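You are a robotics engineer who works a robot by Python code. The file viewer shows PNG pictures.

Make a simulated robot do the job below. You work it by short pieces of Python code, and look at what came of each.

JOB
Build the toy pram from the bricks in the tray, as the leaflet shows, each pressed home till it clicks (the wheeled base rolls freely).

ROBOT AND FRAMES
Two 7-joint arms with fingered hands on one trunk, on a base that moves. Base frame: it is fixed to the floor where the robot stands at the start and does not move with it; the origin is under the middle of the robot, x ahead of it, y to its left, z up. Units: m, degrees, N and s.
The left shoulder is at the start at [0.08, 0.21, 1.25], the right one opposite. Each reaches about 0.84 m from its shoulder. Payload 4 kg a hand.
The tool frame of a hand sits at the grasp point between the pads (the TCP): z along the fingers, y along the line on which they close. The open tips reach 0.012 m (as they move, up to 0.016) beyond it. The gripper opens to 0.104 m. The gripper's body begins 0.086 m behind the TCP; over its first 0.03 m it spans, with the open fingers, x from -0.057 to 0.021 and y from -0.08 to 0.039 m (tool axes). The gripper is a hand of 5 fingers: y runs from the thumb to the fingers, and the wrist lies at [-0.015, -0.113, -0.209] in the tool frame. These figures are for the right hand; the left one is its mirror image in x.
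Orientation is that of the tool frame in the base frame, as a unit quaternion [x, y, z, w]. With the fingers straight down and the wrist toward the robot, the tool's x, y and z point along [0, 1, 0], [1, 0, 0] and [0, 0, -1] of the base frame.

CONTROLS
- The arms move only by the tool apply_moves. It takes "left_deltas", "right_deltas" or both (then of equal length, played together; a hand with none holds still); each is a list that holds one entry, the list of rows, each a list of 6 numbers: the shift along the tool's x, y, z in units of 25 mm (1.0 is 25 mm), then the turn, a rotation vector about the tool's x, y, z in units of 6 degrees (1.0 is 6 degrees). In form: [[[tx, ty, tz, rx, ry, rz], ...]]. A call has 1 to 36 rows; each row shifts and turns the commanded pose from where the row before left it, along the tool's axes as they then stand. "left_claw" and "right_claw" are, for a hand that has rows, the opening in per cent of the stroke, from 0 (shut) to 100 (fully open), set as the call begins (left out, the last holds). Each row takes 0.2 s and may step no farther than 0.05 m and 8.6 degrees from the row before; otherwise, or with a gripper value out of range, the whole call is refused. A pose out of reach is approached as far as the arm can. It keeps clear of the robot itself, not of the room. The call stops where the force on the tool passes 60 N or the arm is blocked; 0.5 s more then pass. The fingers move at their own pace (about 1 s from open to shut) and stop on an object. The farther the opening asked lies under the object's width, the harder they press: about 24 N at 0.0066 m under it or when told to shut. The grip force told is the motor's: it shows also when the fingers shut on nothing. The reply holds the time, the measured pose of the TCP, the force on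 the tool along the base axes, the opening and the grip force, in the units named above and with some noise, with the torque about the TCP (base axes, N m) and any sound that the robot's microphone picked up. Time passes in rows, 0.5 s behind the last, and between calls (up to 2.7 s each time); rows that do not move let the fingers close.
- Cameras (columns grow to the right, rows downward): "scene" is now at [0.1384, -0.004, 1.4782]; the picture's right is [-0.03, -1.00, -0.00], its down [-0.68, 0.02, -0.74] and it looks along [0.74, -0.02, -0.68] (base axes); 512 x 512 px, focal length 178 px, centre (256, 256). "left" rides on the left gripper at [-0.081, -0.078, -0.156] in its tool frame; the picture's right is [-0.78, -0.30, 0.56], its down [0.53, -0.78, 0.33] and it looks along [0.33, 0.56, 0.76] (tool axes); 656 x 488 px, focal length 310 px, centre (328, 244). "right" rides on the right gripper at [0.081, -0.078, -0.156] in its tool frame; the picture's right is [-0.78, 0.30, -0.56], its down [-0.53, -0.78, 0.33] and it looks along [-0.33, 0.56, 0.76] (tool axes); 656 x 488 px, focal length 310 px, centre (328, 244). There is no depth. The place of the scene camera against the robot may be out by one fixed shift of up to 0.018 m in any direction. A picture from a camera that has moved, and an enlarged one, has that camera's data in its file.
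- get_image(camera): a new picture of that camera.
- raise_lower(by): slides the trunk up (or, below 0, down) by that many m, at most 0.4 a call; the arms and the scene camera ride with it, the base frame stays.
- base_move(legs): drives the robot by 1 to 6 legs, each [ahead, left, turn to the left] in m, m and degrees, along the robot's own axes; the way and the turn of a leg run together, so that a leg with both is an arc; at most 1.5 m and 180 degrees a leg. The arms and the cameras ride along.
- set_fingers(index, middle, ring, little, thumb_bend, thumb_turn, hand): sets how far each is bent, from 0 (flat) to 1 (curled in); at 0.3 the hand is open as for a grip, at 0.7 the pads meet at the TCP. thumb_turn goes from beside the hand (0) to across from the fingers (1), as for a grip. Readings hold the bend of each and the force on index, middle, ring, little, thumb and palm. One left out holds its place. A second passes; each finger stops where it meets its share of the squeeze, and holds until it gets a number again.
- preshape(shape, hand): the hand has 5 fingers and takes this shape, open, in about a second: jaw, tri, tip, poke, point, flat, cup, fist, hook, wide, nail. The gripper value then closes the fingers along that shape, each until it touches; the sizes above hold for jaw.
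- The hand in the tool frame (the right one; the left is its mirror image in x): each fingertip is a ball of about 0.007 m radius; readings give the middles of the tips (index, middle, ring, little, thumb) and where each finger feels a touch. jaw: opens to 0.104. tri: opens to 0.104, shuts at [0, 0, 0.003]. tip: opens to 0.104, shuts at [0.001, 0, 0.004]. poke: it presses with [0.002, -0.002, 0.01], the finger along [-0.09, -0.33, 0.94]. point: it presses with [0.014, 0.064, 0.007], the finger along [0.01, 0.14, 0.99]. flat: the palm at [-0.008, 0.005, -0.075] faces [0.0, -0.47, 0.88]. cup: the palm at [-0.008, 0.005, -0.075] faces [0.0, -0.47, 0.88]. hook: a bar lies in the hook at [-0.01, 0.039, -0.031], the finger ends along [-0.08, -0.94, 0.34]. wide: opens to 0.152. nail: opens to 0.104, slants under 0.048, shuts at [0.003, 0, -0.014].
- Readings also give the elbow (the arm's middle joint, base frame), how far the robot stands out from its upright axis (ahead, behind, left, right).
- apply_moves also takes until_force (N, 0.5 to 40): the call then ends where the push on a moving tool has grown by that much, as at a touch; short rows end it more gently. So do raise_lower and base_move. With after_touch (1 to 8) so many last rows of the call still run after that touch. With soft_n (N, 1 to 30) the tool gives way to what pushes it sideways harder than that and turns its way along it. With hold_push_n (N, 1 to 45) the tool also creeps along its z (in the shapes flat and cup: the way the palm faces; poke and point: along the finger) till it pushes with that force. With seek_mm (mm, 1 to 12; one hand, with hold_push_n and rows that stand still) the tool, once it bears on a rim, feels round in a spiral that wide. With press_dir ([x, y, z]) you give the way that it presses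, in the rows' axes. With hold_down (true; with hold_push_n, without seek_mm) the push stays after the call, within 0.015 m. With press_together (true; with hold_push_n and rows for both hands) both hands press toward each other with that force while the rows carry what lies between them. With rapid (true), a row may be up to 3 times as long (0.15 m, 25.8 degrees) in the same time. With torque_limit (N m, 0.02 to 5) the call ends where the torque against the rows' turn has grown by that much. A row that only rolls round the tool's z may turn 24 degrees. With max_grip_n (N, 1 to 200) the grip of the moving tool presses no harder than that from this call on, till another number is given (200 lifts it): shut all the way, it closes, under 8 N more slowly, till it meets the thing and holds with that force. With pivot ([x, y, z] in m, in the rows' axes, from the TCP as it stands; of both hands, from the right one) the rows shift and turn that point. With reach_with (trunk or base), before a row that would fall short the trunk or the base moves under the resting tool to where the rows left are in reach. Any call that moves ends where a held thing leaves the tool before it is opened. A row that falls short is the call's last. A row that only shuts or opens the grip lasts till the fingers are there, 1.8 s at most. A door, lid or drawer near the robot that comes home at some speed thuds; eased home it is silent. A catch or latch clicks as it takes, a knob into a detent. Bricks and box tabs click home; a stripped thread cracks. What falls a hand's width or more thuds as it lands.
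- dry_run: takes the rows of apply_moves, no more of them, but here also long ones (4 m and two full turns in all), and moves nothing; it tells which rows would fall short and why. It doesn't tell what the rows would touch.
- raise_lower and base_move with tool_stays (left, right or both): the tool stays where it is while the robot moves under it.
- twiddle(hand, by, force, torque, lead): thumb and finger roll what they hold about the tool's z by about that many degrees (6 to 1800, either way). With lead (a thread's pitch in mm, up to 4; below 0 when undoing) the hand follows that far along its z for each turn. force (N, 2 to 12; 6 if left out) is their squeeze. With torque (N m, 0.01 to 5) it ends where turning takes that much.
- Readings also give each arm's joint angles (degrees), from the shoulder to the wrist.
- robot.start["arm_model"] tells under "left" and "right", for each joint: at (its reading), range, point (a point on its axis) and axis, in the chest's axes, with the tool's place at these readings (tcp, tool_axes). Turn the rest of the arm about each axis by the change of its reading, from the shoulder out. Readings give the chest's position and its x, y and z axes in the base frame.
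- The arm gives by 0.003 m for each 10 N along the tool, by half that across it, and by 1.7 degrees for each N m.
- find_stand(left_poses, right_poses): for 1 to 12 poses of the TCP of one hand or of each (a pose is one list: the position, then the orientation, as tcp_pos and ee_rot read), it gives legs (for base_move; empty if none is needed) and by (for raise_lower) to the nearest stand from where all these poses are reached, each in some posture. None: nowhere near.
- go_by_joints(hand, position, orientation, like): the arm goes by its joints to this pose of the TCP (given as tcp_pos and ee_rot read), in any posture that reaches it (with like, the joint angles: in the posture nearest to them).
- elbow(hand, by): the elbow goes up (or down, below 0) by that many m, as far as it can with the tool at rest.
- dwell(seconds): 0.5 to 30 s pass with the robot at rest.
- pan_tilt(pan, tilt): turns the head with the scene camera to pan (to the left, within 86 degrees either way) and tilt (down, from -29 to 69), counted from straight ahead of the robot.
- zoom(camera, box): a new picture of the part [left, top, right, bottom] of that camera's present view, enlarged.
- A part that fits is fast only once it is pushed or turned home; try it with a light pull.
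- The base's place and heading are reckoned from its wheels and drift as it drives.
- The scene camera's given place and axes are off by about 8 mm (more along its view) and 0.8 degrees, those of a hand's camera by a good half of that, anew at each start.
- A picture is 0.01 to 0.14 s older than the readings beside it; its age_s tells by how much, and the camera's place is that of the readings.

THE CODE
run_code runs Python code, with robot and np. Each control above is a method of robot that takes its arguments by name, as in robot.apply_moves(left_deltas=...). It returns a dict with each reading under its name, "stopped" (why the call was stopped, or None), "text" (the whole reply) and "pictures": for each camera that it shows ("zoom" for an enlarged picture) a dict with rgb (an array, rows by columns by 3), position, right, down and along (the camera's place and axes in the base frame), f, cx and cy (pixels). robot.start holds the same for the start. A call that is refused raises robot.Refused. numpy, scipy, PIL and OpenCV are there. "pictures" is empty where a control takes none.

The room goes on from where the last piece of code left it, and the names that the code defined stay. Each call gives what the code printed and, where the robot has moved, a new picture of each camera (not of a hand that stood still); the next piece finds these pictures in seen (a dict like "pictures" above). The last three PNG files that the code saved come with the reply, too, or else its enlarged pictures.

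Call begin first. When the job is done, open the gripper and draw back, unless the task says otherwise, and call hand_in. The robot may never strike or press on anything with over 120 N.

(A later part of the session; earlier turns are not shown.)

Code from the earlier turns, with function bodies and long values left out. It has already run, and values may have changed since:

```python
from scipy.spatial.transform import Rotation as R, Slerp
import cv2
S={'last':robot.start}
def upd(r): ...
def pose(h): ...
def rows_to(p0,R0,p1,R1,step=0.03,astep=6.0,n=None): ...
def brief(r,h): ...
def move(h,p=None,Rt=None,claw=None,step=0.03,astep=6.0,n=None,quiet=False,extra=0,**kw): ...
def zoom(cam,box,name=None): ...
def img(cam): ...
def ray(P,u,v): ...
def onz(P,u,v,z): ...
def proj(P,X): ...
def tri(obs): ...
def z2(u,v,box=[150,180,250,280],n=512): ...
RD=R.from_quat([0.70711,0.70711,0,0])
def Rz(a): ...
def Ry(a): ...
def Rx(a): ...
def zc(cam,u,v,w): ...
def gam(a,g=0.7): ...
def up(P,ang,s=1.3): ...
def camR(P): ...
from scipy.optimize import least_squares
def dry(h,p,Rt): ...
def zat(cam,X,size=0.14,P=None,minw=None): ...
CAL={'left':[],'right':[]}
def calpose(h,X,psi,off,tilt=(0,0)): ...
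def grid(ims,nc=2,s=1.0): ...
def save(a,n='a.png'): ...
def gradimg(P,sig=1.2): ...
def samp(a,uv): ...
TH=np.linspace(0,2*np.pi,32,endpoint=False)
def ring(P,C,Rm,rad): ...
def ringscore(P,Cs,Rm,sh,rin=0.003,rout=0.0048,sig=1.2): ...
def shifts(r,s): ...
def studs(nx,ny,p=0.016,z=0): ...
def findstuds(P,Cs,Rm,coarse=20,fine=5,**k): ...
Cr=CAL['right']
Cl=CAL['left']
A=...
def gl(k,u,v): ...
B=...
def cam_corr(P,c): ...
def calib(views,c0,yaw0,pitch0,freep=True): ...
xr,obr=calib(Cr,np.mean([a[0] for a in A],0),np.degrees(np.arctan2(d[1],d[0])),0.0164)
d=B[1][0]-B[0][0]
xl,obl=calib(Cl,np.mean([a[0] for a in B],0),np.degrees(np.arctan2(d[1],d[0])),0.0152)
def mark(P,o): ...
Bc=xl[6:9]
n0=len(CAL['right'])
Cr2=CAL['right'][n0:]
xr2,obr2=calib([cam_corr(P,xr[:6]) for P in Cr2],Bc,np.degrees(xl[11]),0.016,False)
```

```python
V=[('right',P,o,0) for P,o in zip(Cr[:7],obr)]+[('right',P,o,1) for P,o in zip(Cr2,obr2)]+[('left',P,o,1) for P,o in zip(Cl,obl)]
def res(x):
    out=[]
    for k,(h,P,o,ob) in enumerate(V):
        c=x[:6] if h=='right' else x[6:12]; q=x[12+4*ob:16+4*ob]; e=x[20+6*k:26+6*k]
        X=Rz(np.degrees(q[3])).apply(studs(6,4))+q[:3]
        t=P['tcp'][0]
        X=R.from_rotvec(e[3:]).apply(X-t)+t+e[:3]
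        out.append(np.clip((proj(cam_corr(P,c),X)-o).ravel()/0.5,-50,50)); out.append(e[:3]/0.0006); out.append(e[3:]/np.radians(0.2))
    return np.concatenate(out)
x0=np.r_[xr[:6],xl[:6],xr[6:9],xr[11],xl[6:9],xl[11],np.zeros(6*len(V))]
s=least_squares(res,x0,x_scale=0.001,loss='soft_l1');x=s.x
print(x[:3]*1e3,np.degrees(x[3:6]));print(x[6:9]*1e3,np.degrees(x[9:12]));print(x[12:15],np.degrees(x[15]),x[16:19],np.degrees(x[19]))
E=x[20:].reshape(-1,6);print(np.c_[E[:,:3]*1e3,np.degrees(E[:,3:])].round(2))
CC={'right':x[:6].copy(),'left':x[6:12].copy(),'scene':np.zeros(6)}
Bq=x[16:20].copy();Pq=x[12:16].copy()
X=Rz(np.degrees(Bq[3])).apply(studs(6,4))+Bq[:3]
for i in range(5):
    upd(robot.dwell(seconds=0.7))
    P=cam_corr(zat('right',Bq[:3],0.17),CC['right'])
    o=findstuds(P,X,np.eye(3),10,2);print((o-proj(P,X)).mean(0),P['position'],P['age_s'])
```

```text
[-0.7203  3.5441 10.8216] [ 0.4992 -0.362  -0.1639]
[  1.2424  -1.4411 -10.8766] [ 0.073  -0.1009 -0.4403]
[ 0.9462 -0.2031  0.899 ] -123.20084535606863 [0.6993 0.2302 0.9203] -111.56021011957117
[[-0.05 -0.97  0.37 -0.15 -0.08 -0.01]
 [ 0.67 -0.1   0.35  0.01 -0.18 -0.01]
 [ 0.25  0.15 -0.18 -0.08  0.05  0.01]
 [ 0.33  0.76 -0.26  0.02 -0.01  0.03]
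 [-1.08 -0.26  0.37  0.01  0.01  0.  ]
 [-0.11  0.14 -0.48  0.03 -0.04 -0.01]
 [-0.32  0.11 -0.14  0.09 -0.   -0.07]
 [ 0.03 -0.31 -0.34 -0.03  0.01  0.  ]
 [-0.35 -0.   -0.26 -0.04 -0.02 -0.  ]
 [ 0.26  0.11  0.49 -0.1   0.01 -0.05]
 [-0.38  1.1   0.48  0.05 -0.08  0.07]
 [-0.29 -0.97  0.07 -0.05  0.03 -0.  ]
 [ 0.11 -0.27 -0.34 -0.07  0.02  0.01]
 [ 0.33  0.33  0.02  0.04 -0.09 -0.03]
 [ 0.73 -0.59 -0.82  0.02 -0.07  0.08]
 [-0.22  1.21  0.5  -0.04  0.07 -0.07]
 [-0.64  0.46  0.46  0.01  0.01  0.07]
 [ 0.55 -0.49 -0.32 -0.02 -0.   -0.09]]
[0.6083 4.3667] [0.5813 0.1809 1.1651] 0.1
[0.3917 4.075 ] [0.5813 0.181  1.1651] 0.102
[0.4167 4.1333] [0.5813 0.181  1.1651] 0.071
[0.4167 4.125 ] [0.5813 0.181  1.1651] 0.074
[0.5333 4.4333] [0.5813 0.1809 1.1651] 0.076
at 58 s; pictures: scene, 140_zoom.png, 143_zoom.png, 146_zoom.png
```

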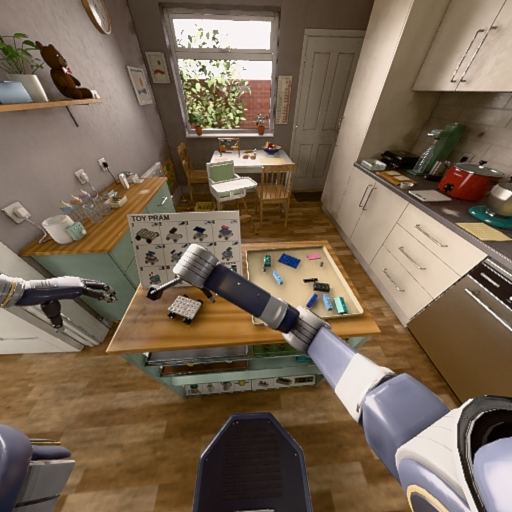

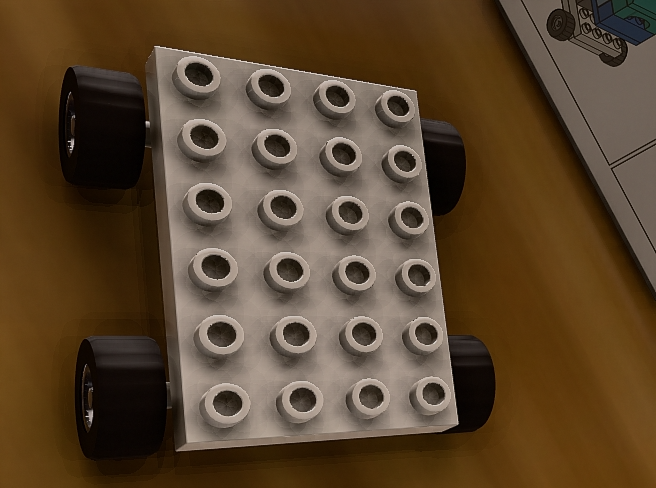

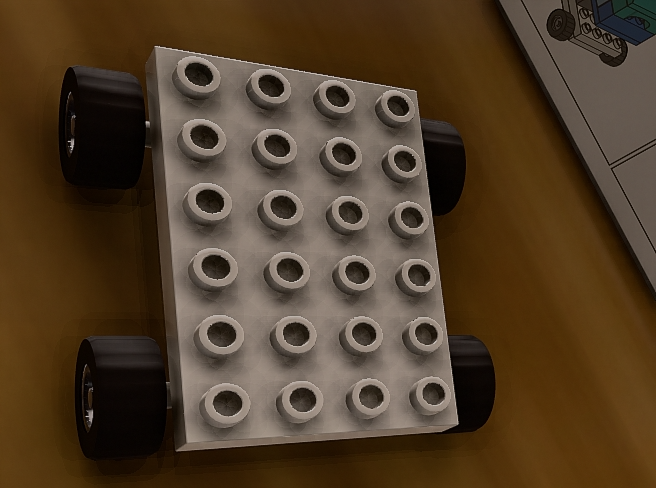

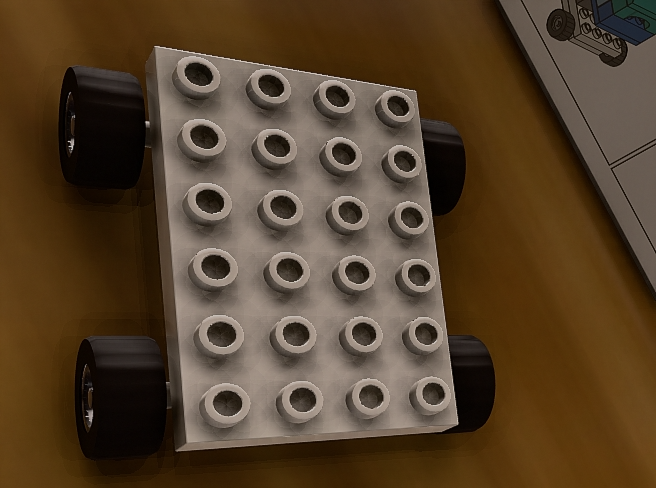

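```python
p_=0.016
def rectpts(pts,name='a.png'): pass
def corr(P,cam): return cam_corr(P,CC[cam])
def shot(cam,X,size=0.14,minw=None):
    P=corr(img(cam),cam); return corr(zat(cam,X,size,P,minw),cam)
def pnp(P,Xo,uv,T0):
    f=lambda x:(proj(P,(R.from_rotvec(x[3:])*T0[1]).apply(Xo)+T0[0]+x[:3])-uv).ravel()
    x=least_squares(f,np.zeros(6),x_scale=0.001,loss='soft_l1').x
    return (T0[0]+x[:3],R.from_rotvec(x[3:])*T0[1])
def local(P,T):
    Q=dict(P);Q['position']=T[1].inv().apply(P['position']-T[0])
    for k in('right','down','along'):Q[k]=T[1].inv().apply(P[k])
    return Q
LP=[local(corr(P,'right'),pnp(corr(P,'right'),studs(6,4),o,(Pq[:3],Rz(np.degrees(Pq[3]))))) for P,o in zip(Cr[:7],obr)]
LB=[local(corr(P,h),pnp(corr(P,h),studs(6,4),o,(Bq[:3],Rz(np.degrees(Bq[3]))))) for h,P,o,ob in V if ob==1]
def prof(P,a,b,dirv,rng):
    gx,gy=gradimg(P,0.8);out=[]
    for s in rng:
        X=np.linspace(a,b,60)+s*np.array(dirv);uv=proj(P,X);t=uv[-1]-uv[0];n=np.array([t[1],-t[0]])/np.linalg.norm(t)
        out.append(np.median(np.linalg.norm(samp(gx,uv)*n[0]+samp(gy,uv)*n[1],axis=1)))
    out=np.array(out);pk=[(round(rng[i]*1000,1),round(float(out[i]),1)) for i in range(1,len(out)-1) if out[i]>out[i-1] and out[i]>=out[i+1] and out[i]>1.5]
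    return [(float(a),b) for a,b in pk]
rng=np.arange(-0.03,0.001,0.0001)
for nm,Ls in(('plate',LP),('base',LB)):
  for P in Ls[:7]:
    c=P['position'];sy=np.sign(c[1]);sx=np.sign(c[0])
    print(nm,c.round(2),'near',prof(P,[-.015,sy*.0319,0],[.015,sy*.0319,0],[0,0,1],rng),'end',prof(P,[sx*.0479,-.02,0],[sx*.0479,.02,0],[0,0,1],rng))
save(np.zeros((8,8,3),np.uint8))
```

```text
6.0, 4.2), (-12.8, 6.9), (-9.8, 35.1), (-7.4, 4.8), (-6.9, 4.8), (-6.5, 5.0), (-3.9, 13.6), (-1.6, 1.6), (-0.0, 1.8), (0.3, 1.7)] end [(-27.9, 6.6), (-26.6, 7.3), (-26.0, 7.7), (-25.5, 8.1), (-25.1, 8.3), (-24.0, 9.2), (-22.9, 10.1), (-22.2, 10.6), (-21.4, 11.5), (-20.7, 11.9), (-19.5, 13.2), (-19.3, 13.3), (-18.5, 14.2), (-18.1, 14.6), (-17.8, 14.9), (-16.3, 16.4), (-14.9, 18.0), (-14.7, 18.1), (-14.5, 18.4), (-13.6, 19.4), (-13.3, 19.6), (-12.0, 21.2), (-11.4, 21.8), (-10.6, 23.2), (-10.4, 23.3), (-10.2, 23.3), (-9.5, 24.7), (-9.1, 25.2), (-8.9, 25.3), (-8.2, 26.2), (-7.6, 27.1), (-6.8, 27.9), (-6.0, 28.5), (-5.8, 28.7), (-5.1, 29.4), (-4.0, 30.3), (-3.7, 30.4), (-3.3, 30.7), (-3.0, 30.9), (-2.8, 31.0), (-2.4, 31.2), (-2.2, 31.3), (-2.0, 31.4), (-1.7, 31.6), (-1.1, 31.5), (-0.7, 31.8), (-0.5, 31.8), (-0.2, 31.6), (0.2, 31.6), (0.6, 31.6), (0.8, 31.6)]
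plate [-0.02 -0.12  0.26] near [(-25.8, 2.7), (-25.1, 2.8), (-24.9, 2.8), (-24.7, 2.8), (-24.5, 2.8), (-24.2, 2.8), (-24.0, 2.8), (-23.3, 2.8), (-22.8, 2.9), (-22.6, 3.0), (-22.0, 3.0), (-21.5, 2.9), (-19.8, 3.1), (-19.1, 3.1), (-18.7, 3.1), (-14.1, 6.6), (-13.8, 6.5), (-9.8, 33.0), (-7.5, 6.5), (-4.0, 14.0)] end [(-11.3, 33.4), (-11.0, 34.0), (-10.8, 34.3), (-10.4, 34.7), (-9.6, 32.8), (-9.3, 31.4), (-7.3, 21.8), (-5.4, 24.9)]
plate [ 0.18 -0.12  0.22] near [(-23.6, 1.8), (-23.3, 1.9), (-20.2, 4.0), (-19.8, 4.0), (-13.3, 5.4), (-9.7, 36.4), (-8.0, 6.4), (-7.7, 6.6), (-6.9, 6.4), (-6.5, 6.4), (-3.8, 32.2), (-2.6, 2.7), (-2.1, 3.8)] end [(-27.7, 1.5), (-27.4, 1.5), (-26.9, 1.6), (-26.6, 1.6), (-25.2, 2.0), (-18.0, 10.4), (-17.8, 10.5), (-16.8, 10.9), (-13.4, 5.9), (-10.4, 20.5), (-6.8, 3.2), (-3.9, 35.2), (-2.1, 2.3), (-0.7, 4.5), (-0.2, 4.9), (0.3, 4.2)]
plate [ 0.19 -0.16  0.26] near [(-20.5, 2.4), (-20.2, 2.4), (-19.5, 2.6), (-15.7, 4.1), (-15.4, 4.2), (-15.0, 4.3), (-12.4, 6.1), (-9.9, 35.3), (-7.1, 4.4), (-6.6, 4.6), (-6.4, 4.7), (-3.9, 16.2), (-2.5, 2.0), (-0.4, 2.2), (0.3, 2.2), (0.5, 2.2)] end [(-28.5, 1.5), (-27.7, 1.7), (-27.5, 1.7), (-27.0, 1.8), (-26.7, 1.8), (-26.5, 1.8), (-26.2, 1.8), (-19.4, 9.9), (-19.0, 10.1), (-18.8, 10.1), (-16.0, 8.0), (-13.7, 8.1), (-10.5, 19.7), (-7.0, 3.3), (-6.7, 3.4), (-3.8, 39.1), (-2.0, 2.8), (-1.3, 3.3), (-0.9, 4.2), (-0.2, 5.5), (0.3, 6.4), (0.8, 5.7)]
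plate [-0.08 -0.07  0.24] near [(-26.5, 3.2), (-26.3, 3.1), (-25.6, 3.2), (-25.3, 3.2), (-25.1, 3.2), (-24.6, 3.2), (-22.4, 3.9), (-19.6, 5.3), (-19.2, 5.3), (-18.8, 5.3), (-14.6, 3.3), (-9.9, 15.8), (-9.6, 15.9), (-8.9, 15.5), (-3.0, 19.3), (-2.4, 19.3)] end [(-29.7, 2.8), (-29.2, 2.8), (-25.9, 2.2), (-24.2, 1.9), (-23.6, 1.9), (-22.9, 1.9), (-22.5, 1.8), (-21.8, 1.8), (-20.6, 1.9), (-20.4, 1.9), (-20.1, 2.0), (-19.7, 2.0), (-18.6, 2.1), (-14.7, 3.5), (-14.3, 3.5), (-13.6, 3.4), (-13.2, 3.3), (-8.5, 17.8), (-7.9, 17.7), (-5.1, 12.7), (-3.3, 16.3), (0.7, 42.8)]
plate [ 0.01 -0.11  0.22] near [(-25.1, 2.6), (-23.5, 2.8), (-22.7, 2.9), (-22.1, 2.9), (-20.9, 3.0), (-20.7, 3.0), (-20.2, 3.0), (-19.8, 3.1), (-19.3, 3.1), (-18.9, 3.3), (-13.5, 6.3), (-9.8, 32.4), (-7.6, 6.5), (-7.2, 6.4), (-4.0, 12.8)] end [(-28.3, 1.6), (-27.6, 1.7), (-27.0, 1.6), (-26.3, 1.6), (-25.8, 1.6), (-25.2, 1.7), (-24.8, 1.6), (-24.0, 1.7), (-23.7, 1.8), (-23.1, 1.8), (-22.5, 1.6), (-22.3, 1.6), (-21.7, 1.7), (-21.0, 2.0), (-20.7, 2.0), (-20.2, 2.1), (-19.6, 1.7), (-19.4, 1.8), (-19.0, 1.7), (-18.4, 1.6), (-17.6, 1.6), (-15.3, 2.0), (-15.0, 2.0), (-14.5, 2.1), (-14.3, 2.1), (-13.9, 2.2), (-13.6, 2.2), (-12.8, 2.3), (-12.4, 2.2), (-12.0, 2.1), (-11.2, 2.4), (-3.4, 30.2), (-2.9, 30.1)]
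plate [ 0.04 -0.11  0.26] near [(-25.0, 2.9), (-24.7, 3.0), (-24.4, 2.9), (-23.0, 3.2), (-22.8, 3.1), (-22.6, 3.1), (-22.0, 3.1), (-21.6, 3.0), (-21.3, 3.0), (-20.3, 2.9), (-19.7, 3.0), (-19.3, 3.0), (-18.7, 3.1), (-14.0, 6.0), (-13.8, 6.1), (-9.8, 30.7), (-7.9, 7.0), (-7.5, 7.2), (-4.1, 12.7)] end [(-28.8, 5.6), (-28.6, 5.7), (-27.6, 6.2), (-26.7, 6.5), (-25.9, 7.1), (-25.7, 7.2), (-25.3, 7.3), (-24.6, 7.8), (-22.3, 9.4), (-21.8, 9.7), (-20.7, 10.7), (-19.5, 11.8), (-19.3, 11.9), (-18.7, 12.4), (-17.6, 13.6), (-16.8, 14.3), (-16.3, 14.9), (-14.7, 17.0), (-14.5, 17.2), (-13.9, 17.6), (-13.5, 18.1), (-12.3, 20.0), (-12.0, 20.2), (-10.8, 22.0), (-10.4, 22.4), (-10.2, 22.6), (-8.8, 24.5), (-8.4, 24.9), (-6.6, 27.1), (-5.9, 28.0), (-5.2, 28.6), (-4.1, 29.7), (-3.3, 30.4), (-3.0, 30.5), (-2.6, 30.8), (-0.9, 31.7), (0.7, 31.9)]
base [ 0.09 -0.09  0.25] near [(-13.6, 41.0), (-3.3, 37.5), (0.7, 2.5)] end [(-14.1, 67.6), (-3.8, 7.5), (-3.1, 9.4), (-2.9, 9.8), (-2.6, 10.4), (-2.3, 10.2), (-2.0, 10.2)]
base [0.11 0.02 0.24] near [(-29.8, 2.2), (-29.4, 2.1), (-28.7, 2.1), (-28.4, 2.1), (-28.1, 2.0), (-27.8, 2.0), (-27.3, 2.0), (-27.1, 1.9), (-26.7, 1.9), (-26.4, 2.0), (-25.2, 2.0), (-24.2, 1.9), (-24.0, 1.9), (-23.7, 1.8), (-23.2, 1.9), (-22.8, 2.0), (-22.5, 2.0), (-22.0, 2.1), (-21.7, 2.2), (-20.8, 2.5), (-19.2, 3.1), (-18.0, 3.6), (-17.4, 3.7), (-17.2, 3.8), (-16.7, 3.8), (-16.5, 3.9), (-16.1, 3.5), (-15.8, 3.5), (-15.5, 3.2), (-15.3, 3.0), (-14.8, 2.3), (-14.5, 2.1), (-14.3, 2.2), (-13.8, 2.4), (-5.1, 81.6), (-4.8, 82.2), (-4.6, 81.9), (-4.2, 82.2), (-3.9, 81.2), (-3.5, 80.8), (-2.9, 78.6)] end [(-29.4, 3.5), (-27.0, 4.4), (-14.0, 65.5), (-3.1, 10.3), (-0.8, 2.5), (-0.3, 2.4), (0.4, 2.2), (0.7, 2.2)]
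base [ 0.16 -0.06  0.16] near [(-27.3, 4.4), (-26.9, 4.6), (-26.5, 4.7), (-26.3, 4.7), (-24.5, 2.0), (-23.6, 1.6), (-23.2, 1.7), (-22.8, 1.6), (-20.1, 1.5), (-18.7, 1.6), (-18.2, 1.5), (-13.9, 33.0), (-13.6, 34.3), (-13.3, 33.7), (-9.8, 1.5), (-9.3, 1.6), (-9.0, 1.7), (-8.6, 1.8), (-8.1, 1.8), (-7.6, 1.7), (-7.4, 1.7), (-7.1, 1.7), (-2.9, 48.2), (-2.7, 48.2)] end [(-26.2, 9.9), (-22.2, 3.6), (-20.9, 7.6), (-17.6, 43.6), (-14.9, 2.0), (-13.9, 22.6), (-3.7, 18.9), (-1.9, 2.7), (-1.6, 2.9), (-1.3, 3.2), (-0.7, 1.8), (-0.2, 2.7), (0.2, 2.6), (0.8, 2.5)]
base [ 0.01 -0.12  0.22] near [(-29.1, 3.6), (-28.3, 3.3), (-27.6, 3.8), (-21.5, 4.1), (-17.5, 4.1), (-13.7, 39.2), (-3.6, 35.4), (-1.3, 2.5), (-0.3, 2.5), (0.2, 2.4), (0.6, 2.4)] end [(-29.7, 2.2), (-29.2, 2.3), (-28.9, 2.2), (-28.7, 2.3), (-28.4, 2.6), (-28.1, 2.5), (-27.5, 2.5), (-27.2, 2.5), (-27.0, 2.3), (-26.7, 2.2), (-26.2, 2.7), (-25.8, 2.6), (-25.3, 3.1), (-25.1, 3.3), (-24.8, 3.2), (-24.6, 3.3), (-23.7, 3.5), (-23.1, 3.1), (-22.8, 3.0), (-22.4, 2.9), (-21.8, 3.1), (-21.1, 3.6), (-20.4, 4.5), (-20.2, 4.3), (-19.4, 4.4), (-18.6, 4.5), (-18.1, 5.3), (-17.5, 4.9), (-17.3, 5.0), (-16.9, 4.3), (-16.2, 3.3), (-15.6, 2.9), (-15.4, 2.6), (-14.9, 2.3), (-14.2, 2.2), (-14.0, 2.1), (-13.8, 2.2), (-13.5, 2.6), (-13.2, 2.8), (-12.7, 2.6), (-11.7, 2.2), (-11.4, 2.2), (-11.1, 2.3), (-10.5, 2.2), (-10.3, 2.3), (-9.6, 2.5), (-9.4, 2.4), (-9.0, 2.4), (-8.7, 2.2), (-4.2, 63.9)]
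base [ 0.09 -0.09  0.24] near [(-28.1, 3.4), (-27.8, 3.4), (-15.7, 3.0), (-13.6, 41.3), (-8.0, 1.5), (-3.5, 35.5), (-3.3, 35.7), (0.1, 2.2), (0.8, 2.3)] end [(-14.1, 66.8), (-3.1, 11.7), (-2.9, 11.7), (-2.7, 11.7), (-2.2, 11.4), (-2.0, 11.4)]
base [ 0.06 -0.11  0.3 ] near [(-26.2, 3.1), (-23.1, 1.5), (-20.7, 4.3), (-20.5, 4.4), (-13.8, 46.1), (-8.6, 2.0), (-3.5, 35.2)] end [(-18.4, 62.9), (-17.4, 66.3), (-17.0, 67.2), (-16.0, 67.7), (-15.6, 66.7), (-14.7, 64.9), (-8.3, 23.8), (-6.6, 15.9), (-6.4, 15.9), (-5.5, 12.0), (-4.9, 12.5), (-4.7, 12.4), (-3.4, 11.7), (-2.8, 11.3), (-2.4, 11.1), (-1.9, 11.3), (-1.2, 11.8), (-0.8, 11.6), (0.3, 11.7)]
base [-0.01 -0.14  0.27] near [(-28.3, 4.3), (-23.4, 4.2), (-17.0, 4.1), (-14.0, 43.9), (-10.3, 1.7), (-9.7, 1.5), (-9.5, 1.5), (-3.8, 37.2), (-0.9, 3.0), (-0.1, 3.1), (0.1, 3.1), (0.5, 3.1)] end [(-29.5, 2.0), (-29.2, 1.9), (-28.4, 2.0), (-27.4, 2.7), (-27.1, 2.5), (-26.5, 2.8), (-26.1, 2.8), (-25.9, 2.8), (-25.3, 2.7), (-24.6, 3.2), (-24.4, 3.2), (-24.0, 3.0), (-23.6, 2.9), (-23.4, 2.9), (-23.0, 2.8), (-22.5, 2.5), (-22.2, 2.4), (-21.7, 2.2), (-21.4, 2.1), (-20.7, 2.0), (-20.4, 2.0), (-20.1, 2.0), (-19.8, 2.0), (-19.4, 2.1), (-17.7, 1.5), (-15.5, 1.5), (-15.3, 1.6), (-11.0, 11.7), (-10.5, 11.5), (-4.2, 79.2), (-4.0, 79.1)]
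at 58 s; pictures: a.png
```

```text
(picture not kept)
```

```python
SH=0.0036;HB=0.0192;HP=0.0064;GAP=0.00015
def mk(nx,ny,h,st='all',kind='box'):
    # origin: middle of underside; x = nx direction
    a,b=nx*0.008-GAP,ny*0.008-GAP
    pts=[];tan=[];n1=[];n2=[];w=[]
    def seg(A,B,N1,N2,ww=1.0):
        A=np.array(A,float);B=np.array(B,float);L=np.linalg.norm(B-A);n=max(3,int(L/0.0012))
        for s in (np.arange(n)+.5)/n:
            pts.append(A+s*(B-A));tan.append((B-A)/L);n1.append(N1);n2.append(N2);w.append(ww)
    def circ(C,r,side=False,n=24,ww=1.0):
        for t in np.linspace(0,2*np.pi,n,endpoint=False):
            d=np.array([np.cos(t),np.sin(t),0]);pts.append(np.array(C)+r*d);tan.append([-d[1],d[0],0]);n1.append(d if side else [0,0,1]);n2.append(d if side else [0,0,1]);w.append(ww)
    X=np.array([1,0,0]);Y=np.array([0,1,0]);Z=np.array([0,0,1])
    if kind in('box','arch'):
        for s in(1,-1):
            for z,N in((0,-Z),(h,Z)):
                if kind=='arch' and z==0:
                    seg([-a,s*b,z],[-0.016,s*b,z],s*Y,N);seg([a,s*b,z],[0.016,s*b,z],s*Y,N)
                else: seg([-a,s*b,z],[a,s*b,z],s*Y,N)
                seg([s*a,-b,z],[s*a,b,z],s*X,N)
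            for t in(1,-1): seg([s*a,t*b,0],[s*a,t*b,h],s*X,t*Y)
    if kind=='slope': # long along x, studs on -y row, slope falls to +y
        lip=SLIP;Ns=np.array([0,h-lip,b]);Ns=Ns/np.linalg.norm(Ns)
        seg([-a,-b,0],[a,-b,0],-Y,-Z);seg([-a,-b,h],[a,-b,h],-Y,Z);seg([-a,0,h],[a,0,h],Z,Ns);seg([-a,b,lip],[a,b,lip],Y,Ns);seg([-a,b,0],[a,b,0],Y,-Z)
        for s in(1,-1):
            seg([s*a,-b,0],[s*a,b,0],s*X,-Z);seg([s*a,-b,0],[s*a,-b,h],s*X,-Y);seg([s*a,-b,h],[s*a,0,h],s*X,Z);seg([s*a,0,h],[s*a,b,lip],s*X,Ns);seg([s*a,b,0],[s*a,b,lip],s*X,Y)
    if kind=='round':
        circ([0,0,h],RR,n=48);circ([0,0,0],RR,side=True,n=48)
    Sx=studs(nx,ny,z=h+SH) if st=='all' else (np.zeros((0,3)) if st is None else np.array([[x,-0.008,h+SH] for x in (-.024,-.008,.008,.024)]))
    for C in Sx: circ(C,0.003);circ(C,0.0048,ww=0.7)
    return dict(p=np.array(pts),t=np.array(tan,float),n1=np.array(n1,float),n2=np.array(n2,float),w=np.array(w),boxes=[(np.array([-a,-b,0]),np.array([a,b,h]))] if kind in('box','arch') else ([(np.array([-a,-b,0]),np.array([a,0,h])),(np.array([-a,0,0]),np.array([a,b,SLIP]))] if kind=='slope' else [(np.array([-.0055,-.0055,0]),np.array([.0055,.0055,h]))]),studs=Sx,h=h,kind=kind,a=a,b=b)
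SLIP=0.006;RR=0.0077
M=dict(base=mk(6,4,0.010),black=mk(4,2,HB),plate=mk(6,4,HP),pink=mk(4,2,HP,None),b14=mk(4,1,HB),arch=mk(4,2,HB,kind='arch'),slope=mk(4,2,HB,'row','slope'),rnd=mk(1,1,HB,kind='round'),bp=mk(4,1,HP))
def compose(parts):
    o=dict(p=[],t=[],n1=[],n2=[],w=[],studs=[]);bx=[]
    for m,t,yaw in parts:
        Rm=Rz(yaw);t=np.array(t,float)
        o['p'].append(Rm.apply(m['p'])+t);o['studs'].append((Rm.apply(m['studs'])+t) if len(m['studs']) else np.zeros((0,3)))
        for k in('t','n1','n2'):o[k].append(Rm.apply(m[k]))
        o['w'].append(m['w'])
        for lo,hi in m['boxes']:
            u=Rm.apply([lo,hi])+t;bx.append((u.min(0),u.max(0)))
    o={k:np.concatenate(v) for k,v in o.items()};o['boxes']=bx;o['kind']='asm';return o
def occluded(Xw,cam,m,T,eps=0.0003):
    X=T[1].inv().apply(Xw-T[0]);c=T[1].inv().apply(cam-T[0]);d=c-X;d[np.abs(d)<1e-9]=1e-9
    oc=np.zeros(len(X),bool)
    for lo,hi in m['boxes']:
        t1=(lo+eps-X)/d;t2=(hi-eps-X)/d
        tn=np.minimum(t1,t2).max(1);tf=np.maximum(t1,t2).min(1)
        oc|=(tn<tf)&(tf>0)&(tn<1)
    return oc
def capsocc(Xw,cam,caps):
    oc=np.zeros(len(Xw),bool);d=cam-Xw;L=np.linalg.norm(d,axis=1);d=d/L[:,None]
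    for C,r in caps:
        v=C-Xw;s=np.clip((v*d).sum(1),0,L);oc|=np.linalg.norm(v-s[:,None]*d,axis=1)<r
    return oc
def visible(P,m,T,occ=()):
    p,t,w=m['p'],m['t'],m['w'];c=T[1].inv().apply(P['position']-T[0]);v=c-p;v=v/np.linalg.norm(v,axis=1)[:,None]
    d1=(v*m['n1']).sum(1);d2=(v*m['n2']).sum(1)
    ok=(np.maximum(d1,d2)>0.03)
    p,t,w=p[ok],t[ok],w[ok]
    if m['kind']=='round':
        s=np.cross([0,0,1],c);s/=np.linalg.norm(s);zz=np.linspace(0.001,HB-.001,16)
        p=np.vstack([p]+[[k*s*RR+[0,0,z] for z in zz] for k in(1,-1)]);t=np.vstack([t,np.tile([0,0,1.],(32,1))]);w=np.r_[w,np.ones(32)]
    Xw=T[1].apply(p)+T[0];ok=~occluded(Xw,P['position'],m,T)
    for m2,T2 in occ: ok&=~occluded(Xw,P['position'],m2,T2,-0.0004)
    if 'caps' in P: ok&=~capsocc(Xw,P['position'],P['caps'])
    uv=proj(P,Xw);H,W=P['rgb'].shape[:2];ok&=(uv[:,0]>3)&(uv[:,1]>3)&(uv[:,0]<W-3)&(uv[:,1]<H-3)
    return p[ok],t[ok],w[ok]
def uvn(P,p,t,T):
    X=T[1].apply(p)+T[0];uv=proj(P,X);d=proj(P,X+1e-4*T[1].apply(t))-uv
    n=np.stack([d[:,1],-d[:,0]],1);n/=np.linalg.norm(n,axis=1)[:,None]+1e-12
    return uv,n
def escore(P,p,t,w,T,sig,sh=None):
    gx,gy=gradimg(P,sig);uv,n=uvn(P,p,t,T)
    if sh is None: sh=np.zeros((1,2))
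    q=uv[None]+sh[:,None];a=samp(gx,q);b=samp(gy,q)
    g=np.linalg.norm(a*n[None,:,0,None]+b*n[None,:,1,None],axis=-1);gt=np.linalg.norm(-a*n[None,:,1,None]+b*n[None,:,0,None],axis=-1)
    return (np.sqrt(g)-0.8*np.sqrt(gt))@w/w.sum()
def coarse(P,m,T,rad=0.008,yaws=(0,),occ=()):
    best=(-1e9,None);d=(T[0]-P['position'])@P['along'];k=P['f']/d;st=max(1.5,k*0.0005)
    sh=shifts(rad*k,st)
    for y in yaws:
        T1=(T[0],Rz(y)*T[1]);p,t,w=visible(P,m,T1,occ);s=max(1,len(p)//500)
        sc=escore(P,p[::s],t[::s],w[::s],T1,1.5,sh);i=sc.argmax()
        if sc[i]>best[0]:
            C=T[0]+[0,0,m['p'][:,2].mean()];uv=proj(P,C)[0]+sh[i];best=(sc[i],(T[0]+onz(P,*uv,C[2])-C,T1[1]))
    return best[1]
def fit(views,m,T,free=(1,1,1,0,0,1),occ=(),rads=(0.0015,0.001,0.0006,0.0004,0.0004),prior=None,info=None):
    free=np.array(free,bool);T0=T
    def app(x,T):
        y=np.zeros(6);y[free]=x;return (T[0]+y[:3],R.from_rotvec(y[3:])*T[1])
    for rad in rads:
        D=[]
        for P in views:
            p,t,w=visible(P,m,T,occ)
            if len(p)<5: continue
            uv,n=uvn(P,p,t,T);k=P['f']/((T[0]-P['position'])@P['along'])
            r=max(rad*k,1.5);s=np.linspace(-r,r,int(2*r/0.33)+1);gx,gy=gradimg(P,1.0)
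            q=uv[:,None]+s[None,:,None]*n[:,None];a=samp(gx,q);b=samp(gy,q)
            g=np.linalg.norm(a*n[:,None,0,None]+b*n[:,None,1,None],axis=-1);gt=np.linalg.norm(-a*n[:,None,1,None]+b*n[:,None,0,None],axis=-1)
            pk=np.zeros_like(g,bool);pk[:,1:-1]=(g[:,1:-1]>=g[:,:-2])&(g[:,1:-1]>g[:,2:]);pk&=(g>1.5*gt)&(g>1.5)
            sc=np.sqrt(g)*pk*np.exp(-0.5*(s/r)**2*1.5);i=sc.argmax(1);ar=np.arange(len(p));ok=sc[ar,i]>0
            D.append((P,p[ok],q[ar,i][ok],n[ok],w[ok]*np.clip(g[ar,i][ok]/8,0.2,1),k))
        def res(x,raw=False):
            T1=app(x,T);o=[((proj(P,T1[1].apply(p)+T1[0])-q)*n).sum(1)*(1/k*1000 if raw else w) for P,p,q,n,w,k in D]
            if prior is not None and not raw:
                e=np.r_[T1[0]-T0[0],(T1[1]*T0[1].inv()).as_rotvec()]/np.array(prior);o+= [e*0.1]*100
            return np.concatenate(o)
        sol=least_squares(res,np.zeros(free.sum()),x_scale=0.001,loss='cauchy',f_scale=0.7,max_nfev=15)
        e=res(sol.x,True);T=app(sol.x,T)
    S['fit']=(len(e),round(float(np.median(np.abs(e))),3))
    return T
def draw(P,items,g=0.75):
    a=gam(P['rgb'],g).copy();cols=[(255,0,0),(255,255,0),(0,255,0),(0,255,255)]
    for k,(m,T) in enumerate(items):
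        p,t,w=visible(P,m,T,[it for j,it in enumerate(items) if j!=k])
        if len(p):
            for u,v in proj(P,T[1].apply(p)+T[0]): cv2.circle(a,(int(u*16-8),int(v*16-8)),10,cols[k%4],-1,cv2.LINE_AA,4)
    return a
def tstr(T):
    e=T[1].as_euler('xyz',degrees=True);return '(%.4f %.4f %.4f) tilt %.1f %.1f yaw %.1f'%(*T[0],*e)
move('right',[0.68,-0.1,1.06],Rz(10)*RD,quiet=True)
move('right',[0.70,-0.38,1.03],RD,quiet=True);upd(robot.dwell(seconds=1))
W1=corr(img('right'),'right')
save(gam(W1['rgb']))
```

```text
at 64 s; pictures: scene, right, a.png
```

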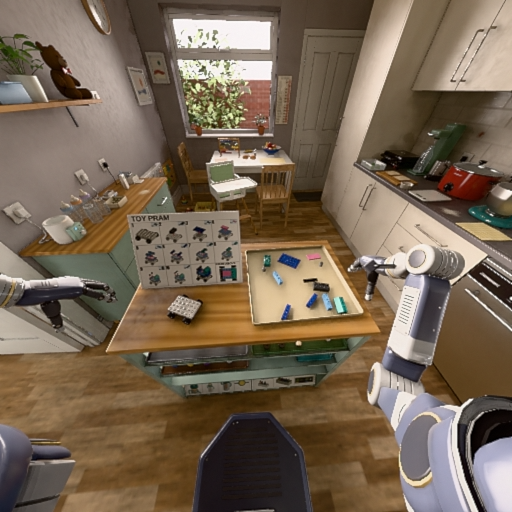

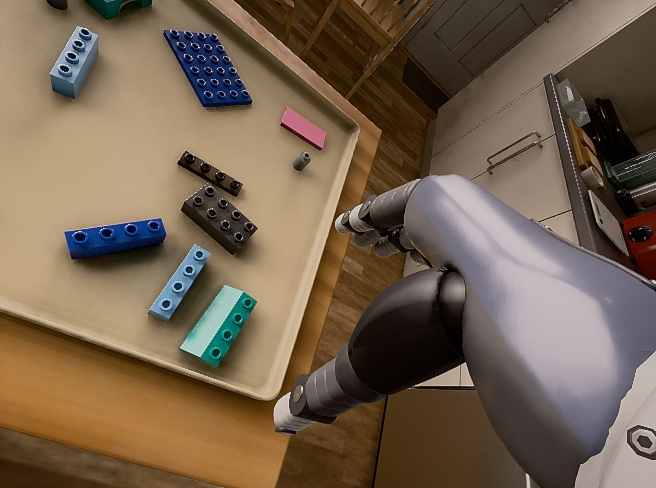

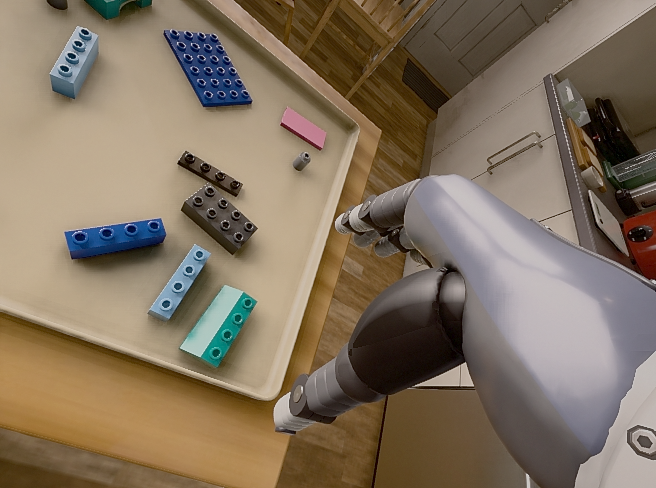

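```python
ZT=0.889
PART={}
def init2(P,a,b,h):
    A_=onz(P,*a,ZT+h);B_=onz(P,*b,ZT+h);d=B_-A_;c=(A_+B_)/2;c[2]=ZT
    return (c,Rz(np.degrees(np.arctan2(d[1],d[0]))))
ini={'black':('black',(200,197),(245,231),HB+SH),'bp':('bp',(188,157),(235,185),HP+SH),'db2':('b14',(79,236),(154,225),HB+SH),'lb2':('b14',(165,304),(199,255),HB+SH),'slope':('slope',(215,353),(248,302),HB+SH),'pink':('pink',(284,113),(325,139),HP),'lb1':('b14',(63,69),(85,34),HB+SH),'r2':('rnd',(306,157),(307,157),HB+SH)}
ims=[]
for n,(mn,a,b,h) in ini.items():
    T=init2(W1,a,b,h);m=M[mn]
    if n=='slope': T=(T[0]+T[1].apply([0,0.008,0]),T[1])
    P=shot('right',T[0]+[0,0,.01],0.11)
    T=coarse(P,m,T,0.005,(-3,0,3) if mn!='rnd' else (0,));T=fit([P],m,T,(1,1,1,0,0,1) if mn not in('rnd','pink') else (1,1,0,0,0,mn!='rnd'))
    PART[n]=(mn,T);print(n,tstr(T),S['fit']);ims.append(draw(P,[(m,T)]))
PART['plate']=('plate',(np.r_[Pq[:2],ZT],Rz(np.degrees(Pq[3]))))
save(grid(ims,3,0.8))
```

```text
black (0.7784 -0.3075 0.8879) tilt 0.0 0.0 yaw -100.9 (573, 0.112)
bp (0.8210 -0.2754 0.8875) tilt 0.0 0.0 yaw -84.0 (321, 0.089)
db2 (0.7153 -0.2515 0.8869) tilt 0.0 0.0 yaw -42.2 (352, 0.098)
lb2 (0.7076 -0.3093 0.8867) tilt 0.0 0.0 yaw 0.4 (363, 0.09)
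slope (0.6926 -0.3560 0.8852) tilt 0.0 0.0 yaw -5.2 (475, 0.089)
pink (0.9666 -0.3300 0.8890) tilt 0.0 0.0 yaw -80.2 (201, 0.157)
lb1 (0.8347 -0.1316 0.8864) tilt 0.0 0.0 yaw 20.0 (392, 0.097)
r2 (0.9083 -0.3478 0.8890) tilt 0.0 0.0 yaw -44.1 (130, 0.107)
at 64 s; pictures: a.png
```

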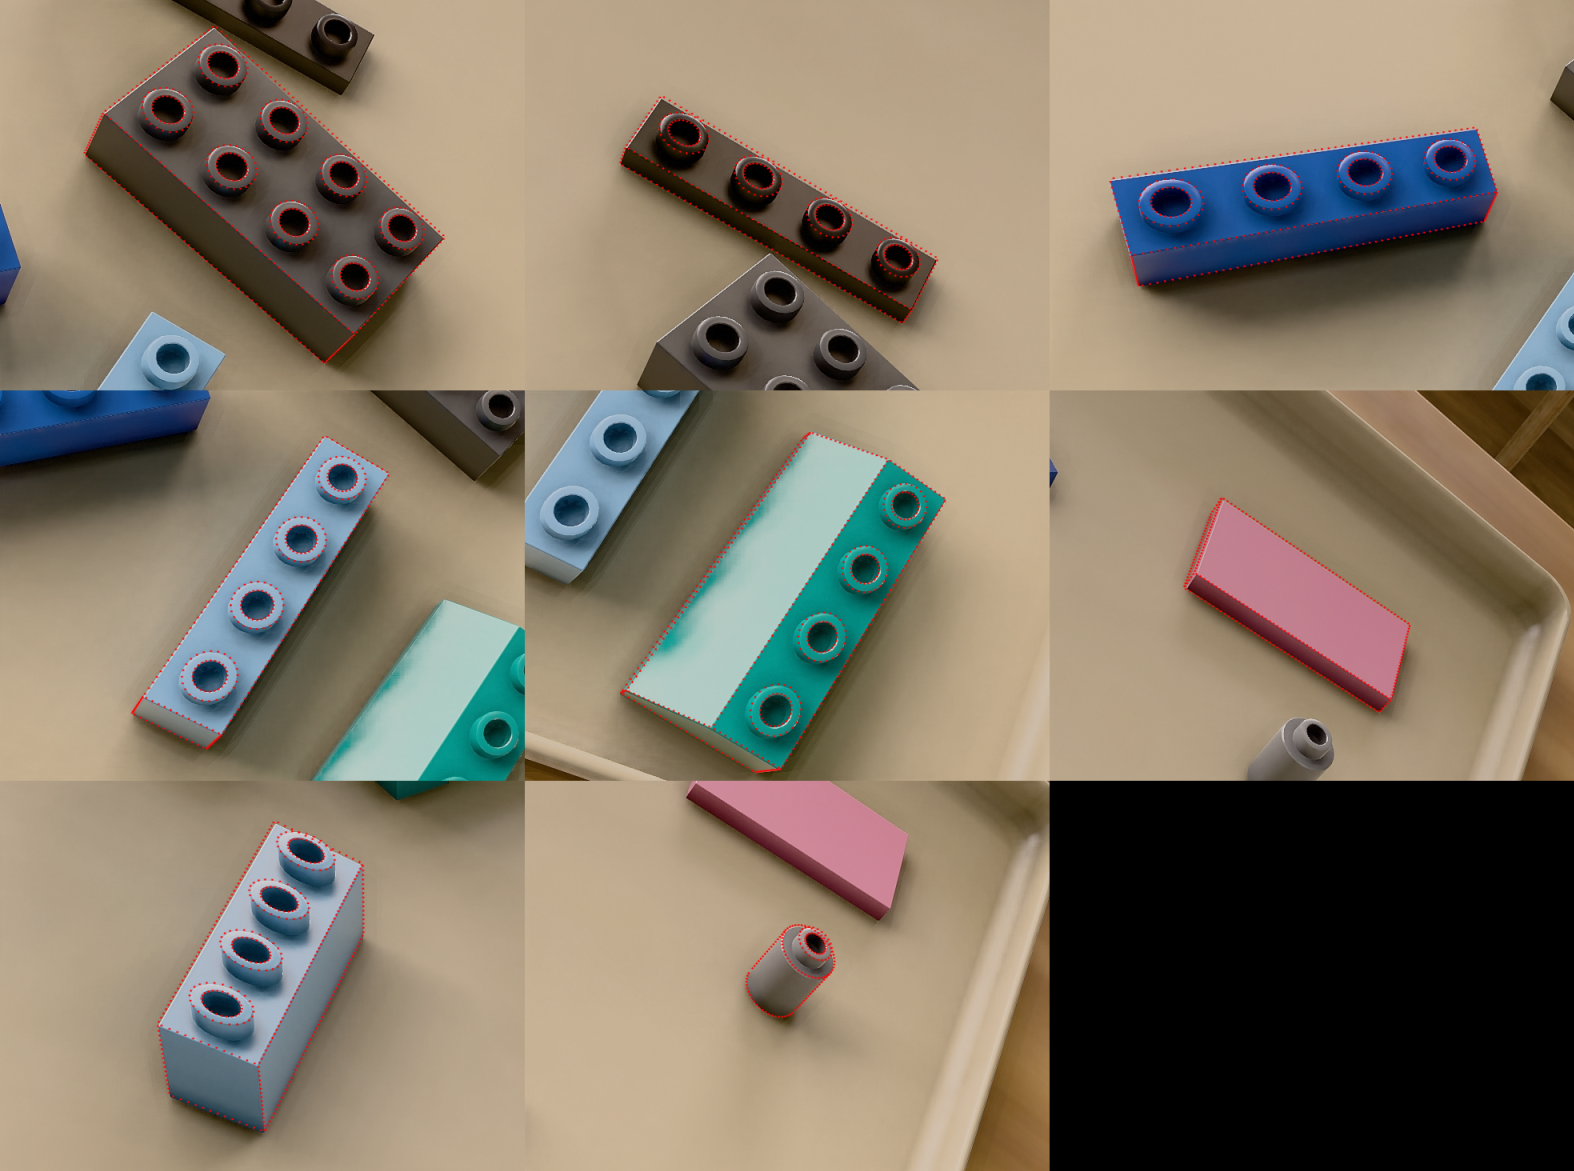

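```python
ZS={n:shot('right',PART[n][1][0]+[0,0,.01],0.11) for n in ['black','bp','db2','lb1','lb2','slope']}
dims={'black':(4,2,HB),'bp':(4,1,HP),'db2':(4,1,HB),'lb1':(4,1,HB),'lb2':(4,1,HB)}
for GAP,SH in [(0.00015,0.0036),(0.0003,0.0036),(0.00045,0.0036),(0.0003,0.0033),(0.0003,0.0039),(0.0003,0.0042)]:
    o=[]
    for n,d in dims.items():
        m=mk(*d);T=fit([ZS[n]],m,PART[n][1]);o.append((S['fit'][1],round(float(T[0][2]),4)))
    print(GAP,SH,o)
def hand(h,claw=None,wait=7,**kw):
    a={h+'_deltas':[[[0]*6]*wait]}
    if claw is not None:a[h+'_claw']=claw
    return upd(robot.apply_moves(**a,**kw))
for shp in ['jaw','tri','tip','nail']:
    upd(robot.preshape(shape=shp,hand='right'))
    for c in (70,45,30,15):
        r=hand('right',c);print(shp,c,r['right_width'],(np.array(r['right_fingertips'])*1000).round(1).tolist())
save(np.zeros((8,8,3),np.uint8))
```

```text
0.00015 0.0036 [(0.111, 0.8879), (0.091, 0.8874), (0.111, 0.887), (0.113, 0.8864), (0.057, 0.8868)]
0.0003 0.0036 [(0.115, 0.8885), (0.149, 0.8867), (0.112, 0.8878), (0.111, 0.8882), (0.112, 0.888)]
0.00045 0.0036 [(0.117, 0.8896), (0.091, 0.888), (0.058, 0.8891), (0.062, 0.891), (0.155, 0.8891)]
0.0003 0.0033 [(0.123, 0.889), (0.092, 0.8867), (0.111, 0.8876), (0.104, 0.8876), (0.113, 0.8885)]
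0.0003 0.0039 [(0.092, 0.8876), (0.1, 0.8874), (0.112, 0.8877), (0.109, 0.8875), (0.114, 0.8878)]
0.0003 0.0042 [(0.059, 0.8869), (0.092, 0.8866), (0.113, 0.8875), (0.058, 0.8869), (0.114, 0.8877)]
jaw 70 0.0705 [[6.5, 42.5, 4.3], [-11.0, 42.9, 4.9], [-26.4, 43.5, -0.1], [-42.7, 45.6, -14.0], [-0.2, -43.9, 2.6]]
jaw 45 0.0462 [[6.2, 30.2, 4.0], [-11.1, 30.2, 3.7], [-26.6, 30.8, 0.1], [-43.2, 32.4, -11.7], [0.2, -30.5, 3.1]]
jaw 30 0.0301 [[6.6, 22.0, 4.3], [-10.7, 22.6, 4.4], [-26.9, 23.2, -0.2], [-42.7, 24.3, -12.7], [-0.1, -22.9, 2.7]]
jaw 15 0.0146 [[6.1, 15.1, 3.9], [-10.9, 15.0, 4.0], [-27.2, 16.5, -0.3], [-43.0, 17.9, -11.6], [-0.4, -14.7, 3.6]]
tri 70 0.0729 [[8.9, 42.9, 3.7], [-8.1, 43.1, 3.7], [-24.6, -7.1, -54.6], [-35.5, -7.9, -62.3], [-0.2, -44.3, 3.1]]
tri 45 0.0463 [[8.1, 31.1, 4.9], [-9.0, 30.7, 4.2], [-24.6, -7.1, -54.6], [-37.0, -8.1, -61.9], [-0.6, -32.5, 3.0]]
tri 30 0.0302 [[7.7, 23.2, 3.6], [-9.4, 23.9, 4.1], [-24.6, -7.1, -54.6], [-36.2, -7.7, -60.5], [0.6, -23.4, 3.1]]
tri 15 0.0154 [[9.4, 14.9, 3.8], [-8.3, 15.2, 4.3], [-24.6, -7.1, -54.6], [-35.7, -8.1, -61.9], [-0.7, -15.4, 4.0]]
tip 70 0.0717 [[-0.5, 43.5, 3.7], [-8.9, -3.5, -46.9], [-24.6, -7.1, -54.6], [-35.7, -8.1, -61.9], [-0.1, -45.5, 2.8]]
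tip 45 0.0467 [[-0.2, 30.8, 3.9], [-8.9, -3.5, -46.9], [-24.6, -7.1, -54.6], [-36.5, -7.7, -62.9], [0.3, -31.1, 2.6]]
tip 30 0.0311 [[0.2, 21.9, 4.7], [-8.9, -3.5, -46.9], [-24.6, -7.1, -54.6], [-35.6, -8.0, -60.9], [0.4, -22.2, 3.1]]
tip 15 0.0142 [[1.6, 15.5, 3.7], [-8.9, -3.5, -46.9], [-24.6, -7.1, -54.6], [-36.4, -8.3, -62.5], [0.2, -15.9, 3.0]]
nail 70 0.0717 [[-0.8, 42.8, 4.5], [-8.9, -3.5, -46.9], [-24.6, -7.1, -54.6], [-37.6, -7.8, -61.7], [0.2, -44.1, 2.9]]
nail 45 0.0463 [[2.0, 29.7, -12.3], [-8.9, -3.5, -46.9], [-24.5, -7.2, -55.5], [-35.8, -8.2, -61.0], [1.0, -31.0, -13.3]]
nail 30 0.0307 [[1.6, 22.9, -14.4], [-8.9, -3.5, -46.9], [-26.0, -7.3, -55.1], [-36.0, -8.0, -61.1], [2.4, -23.7, -14.3]]
nail 15 0.016 [[3.2, 14.8, -13.8], [-8.9, -3.5, -46.9], [-26.0, -7.3, -55.1], [-36.0, -7.7, -61.8], [2.1, -15.8, -15.1]]
at 104 s; pictures: scene, right, a.png
```

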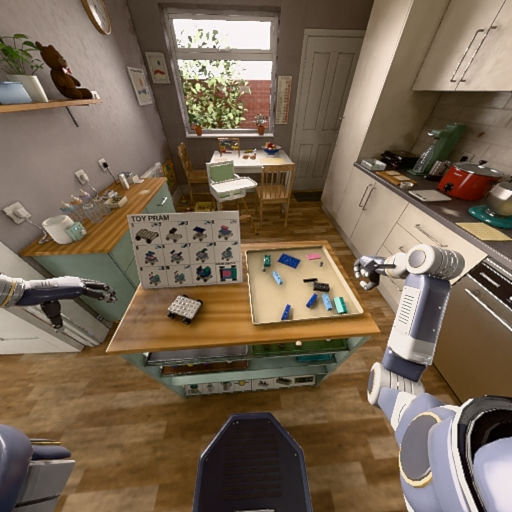

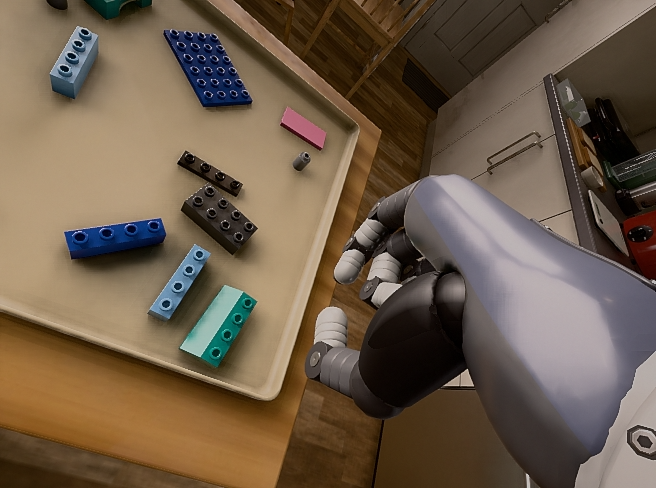

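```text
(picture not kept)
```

```python
GAP,SH=0.0003,0.0038
def models():
    return dict(base=mk(6,4,0.010),black=mk(4,2,HB),plate=mk(6,4,HP),pink=mk(4,2,HP,None),b14=mk(4,1,HB),arch=mk(4,2,HB,kind='arch'),slope=mk(4,2,HB,'row','slope'),rnd=mk(1,1,HB,kind='round'),bp=mk(4,1,HP))
RR=0.0075;M=models()
def dry(h,p,Rt):
    p0,R0=pose(h)
    r=robot.dry_run(**{h+'_deltas':[rows_to(p0,R0,p,Rt,0.05,10)]})
    return r['text'].split('\n')[0]
for ps in [-21.6,68.4,158.4]:
    print(ps,dry('right',[0.70,0.23,0.94],Rz(ps)*RD))
print(dry('right',[0.778,-0.307,0.90],Rz(79.1)*RD))
for ps in [-33,-80,10,57]: print(ps,dry('right',[0.9666,-0.33,0.90],Rz(ps)*RD))
upd(robot.preshape(shape='tri',hand='right'));hand('right',32)
move('right',[0.66,0.10,1.02],RD,quiet=True)
RL=Rz(-75)*Ry(-35)*RD
print(dry('left',[0.66,0.27,1.0],RL))
move('left',[0.66,0.27,1.0],RL)
ims=[]
for shp,c in [('tri',32),('tri',16),('tri',64),('tip',16),('nail',32),('nail',16)]:
    upd(robot.preshape(shape=shp,hand='right'));hand('right',c)
    p,Rr=pose('right');P=shot('left',p+[0,0,0.03],0.16);a=gam(P['rgb'],.8).copy()
    for u,v in proj(P,Rr.apply(S['last']['right_fingertips'])+p): cv2.circle(a,(int(u),int(v)),3,(255,0,0),-1)
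    ims.append(a)
save(grid(ims,3,0.75))
```

```text
-21.6 every row is in reach
68.4 every row is in reach
158.4 right hand would fall short: row 15, 16 (row 15: joint 4 at its end (1 is at the shoulder); short by 0.028 m and 7.0 degrees; no clear posture reaches the last pose from here; it does with the base 0.2 m ahead and 0.0 to the left; it does with the tool turned by [12.0, -28.0, 0.0] degrees about the base axes; with reach_with the robot looks for a place from which the rows are in reach)
every row is in reach
-33 every row is in reach
-80 right hand would fall short: row 8, 9 (row 8: joint 4 at its end (1 is at the shoulder); short by 0.004 m and 1.0 degrees; no clear posture reaches the last pose from here; it does with the base 0.1 m ahead and 0.0 to the left; with reach_with the robot looks for a place from which the rows are in reach)
10 every row is in reach
57 right hand would fall short: row 6, 7 (row 6: joint 4 at its end (1 is at the shoulder); short by 0.022 m and 4.0 degrees; no clear posture reaches the last pose from here; it does with the base 0.2 m ahead and 0.0 to the left; with reach_with the robot looks for a place from which the rows are in reach)
every row is in reach
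left t 114.1 pos [0.6605, 0.269, 0.9991] q [0.946, 0.121, 0.038, 0.297] F [0.5, 0.5, 0.1] M [0.01, 0.02, -0.01] w 0.1036 g 0.0 stop: None
at 137 s; pictures: scene, right, left, a.png
```

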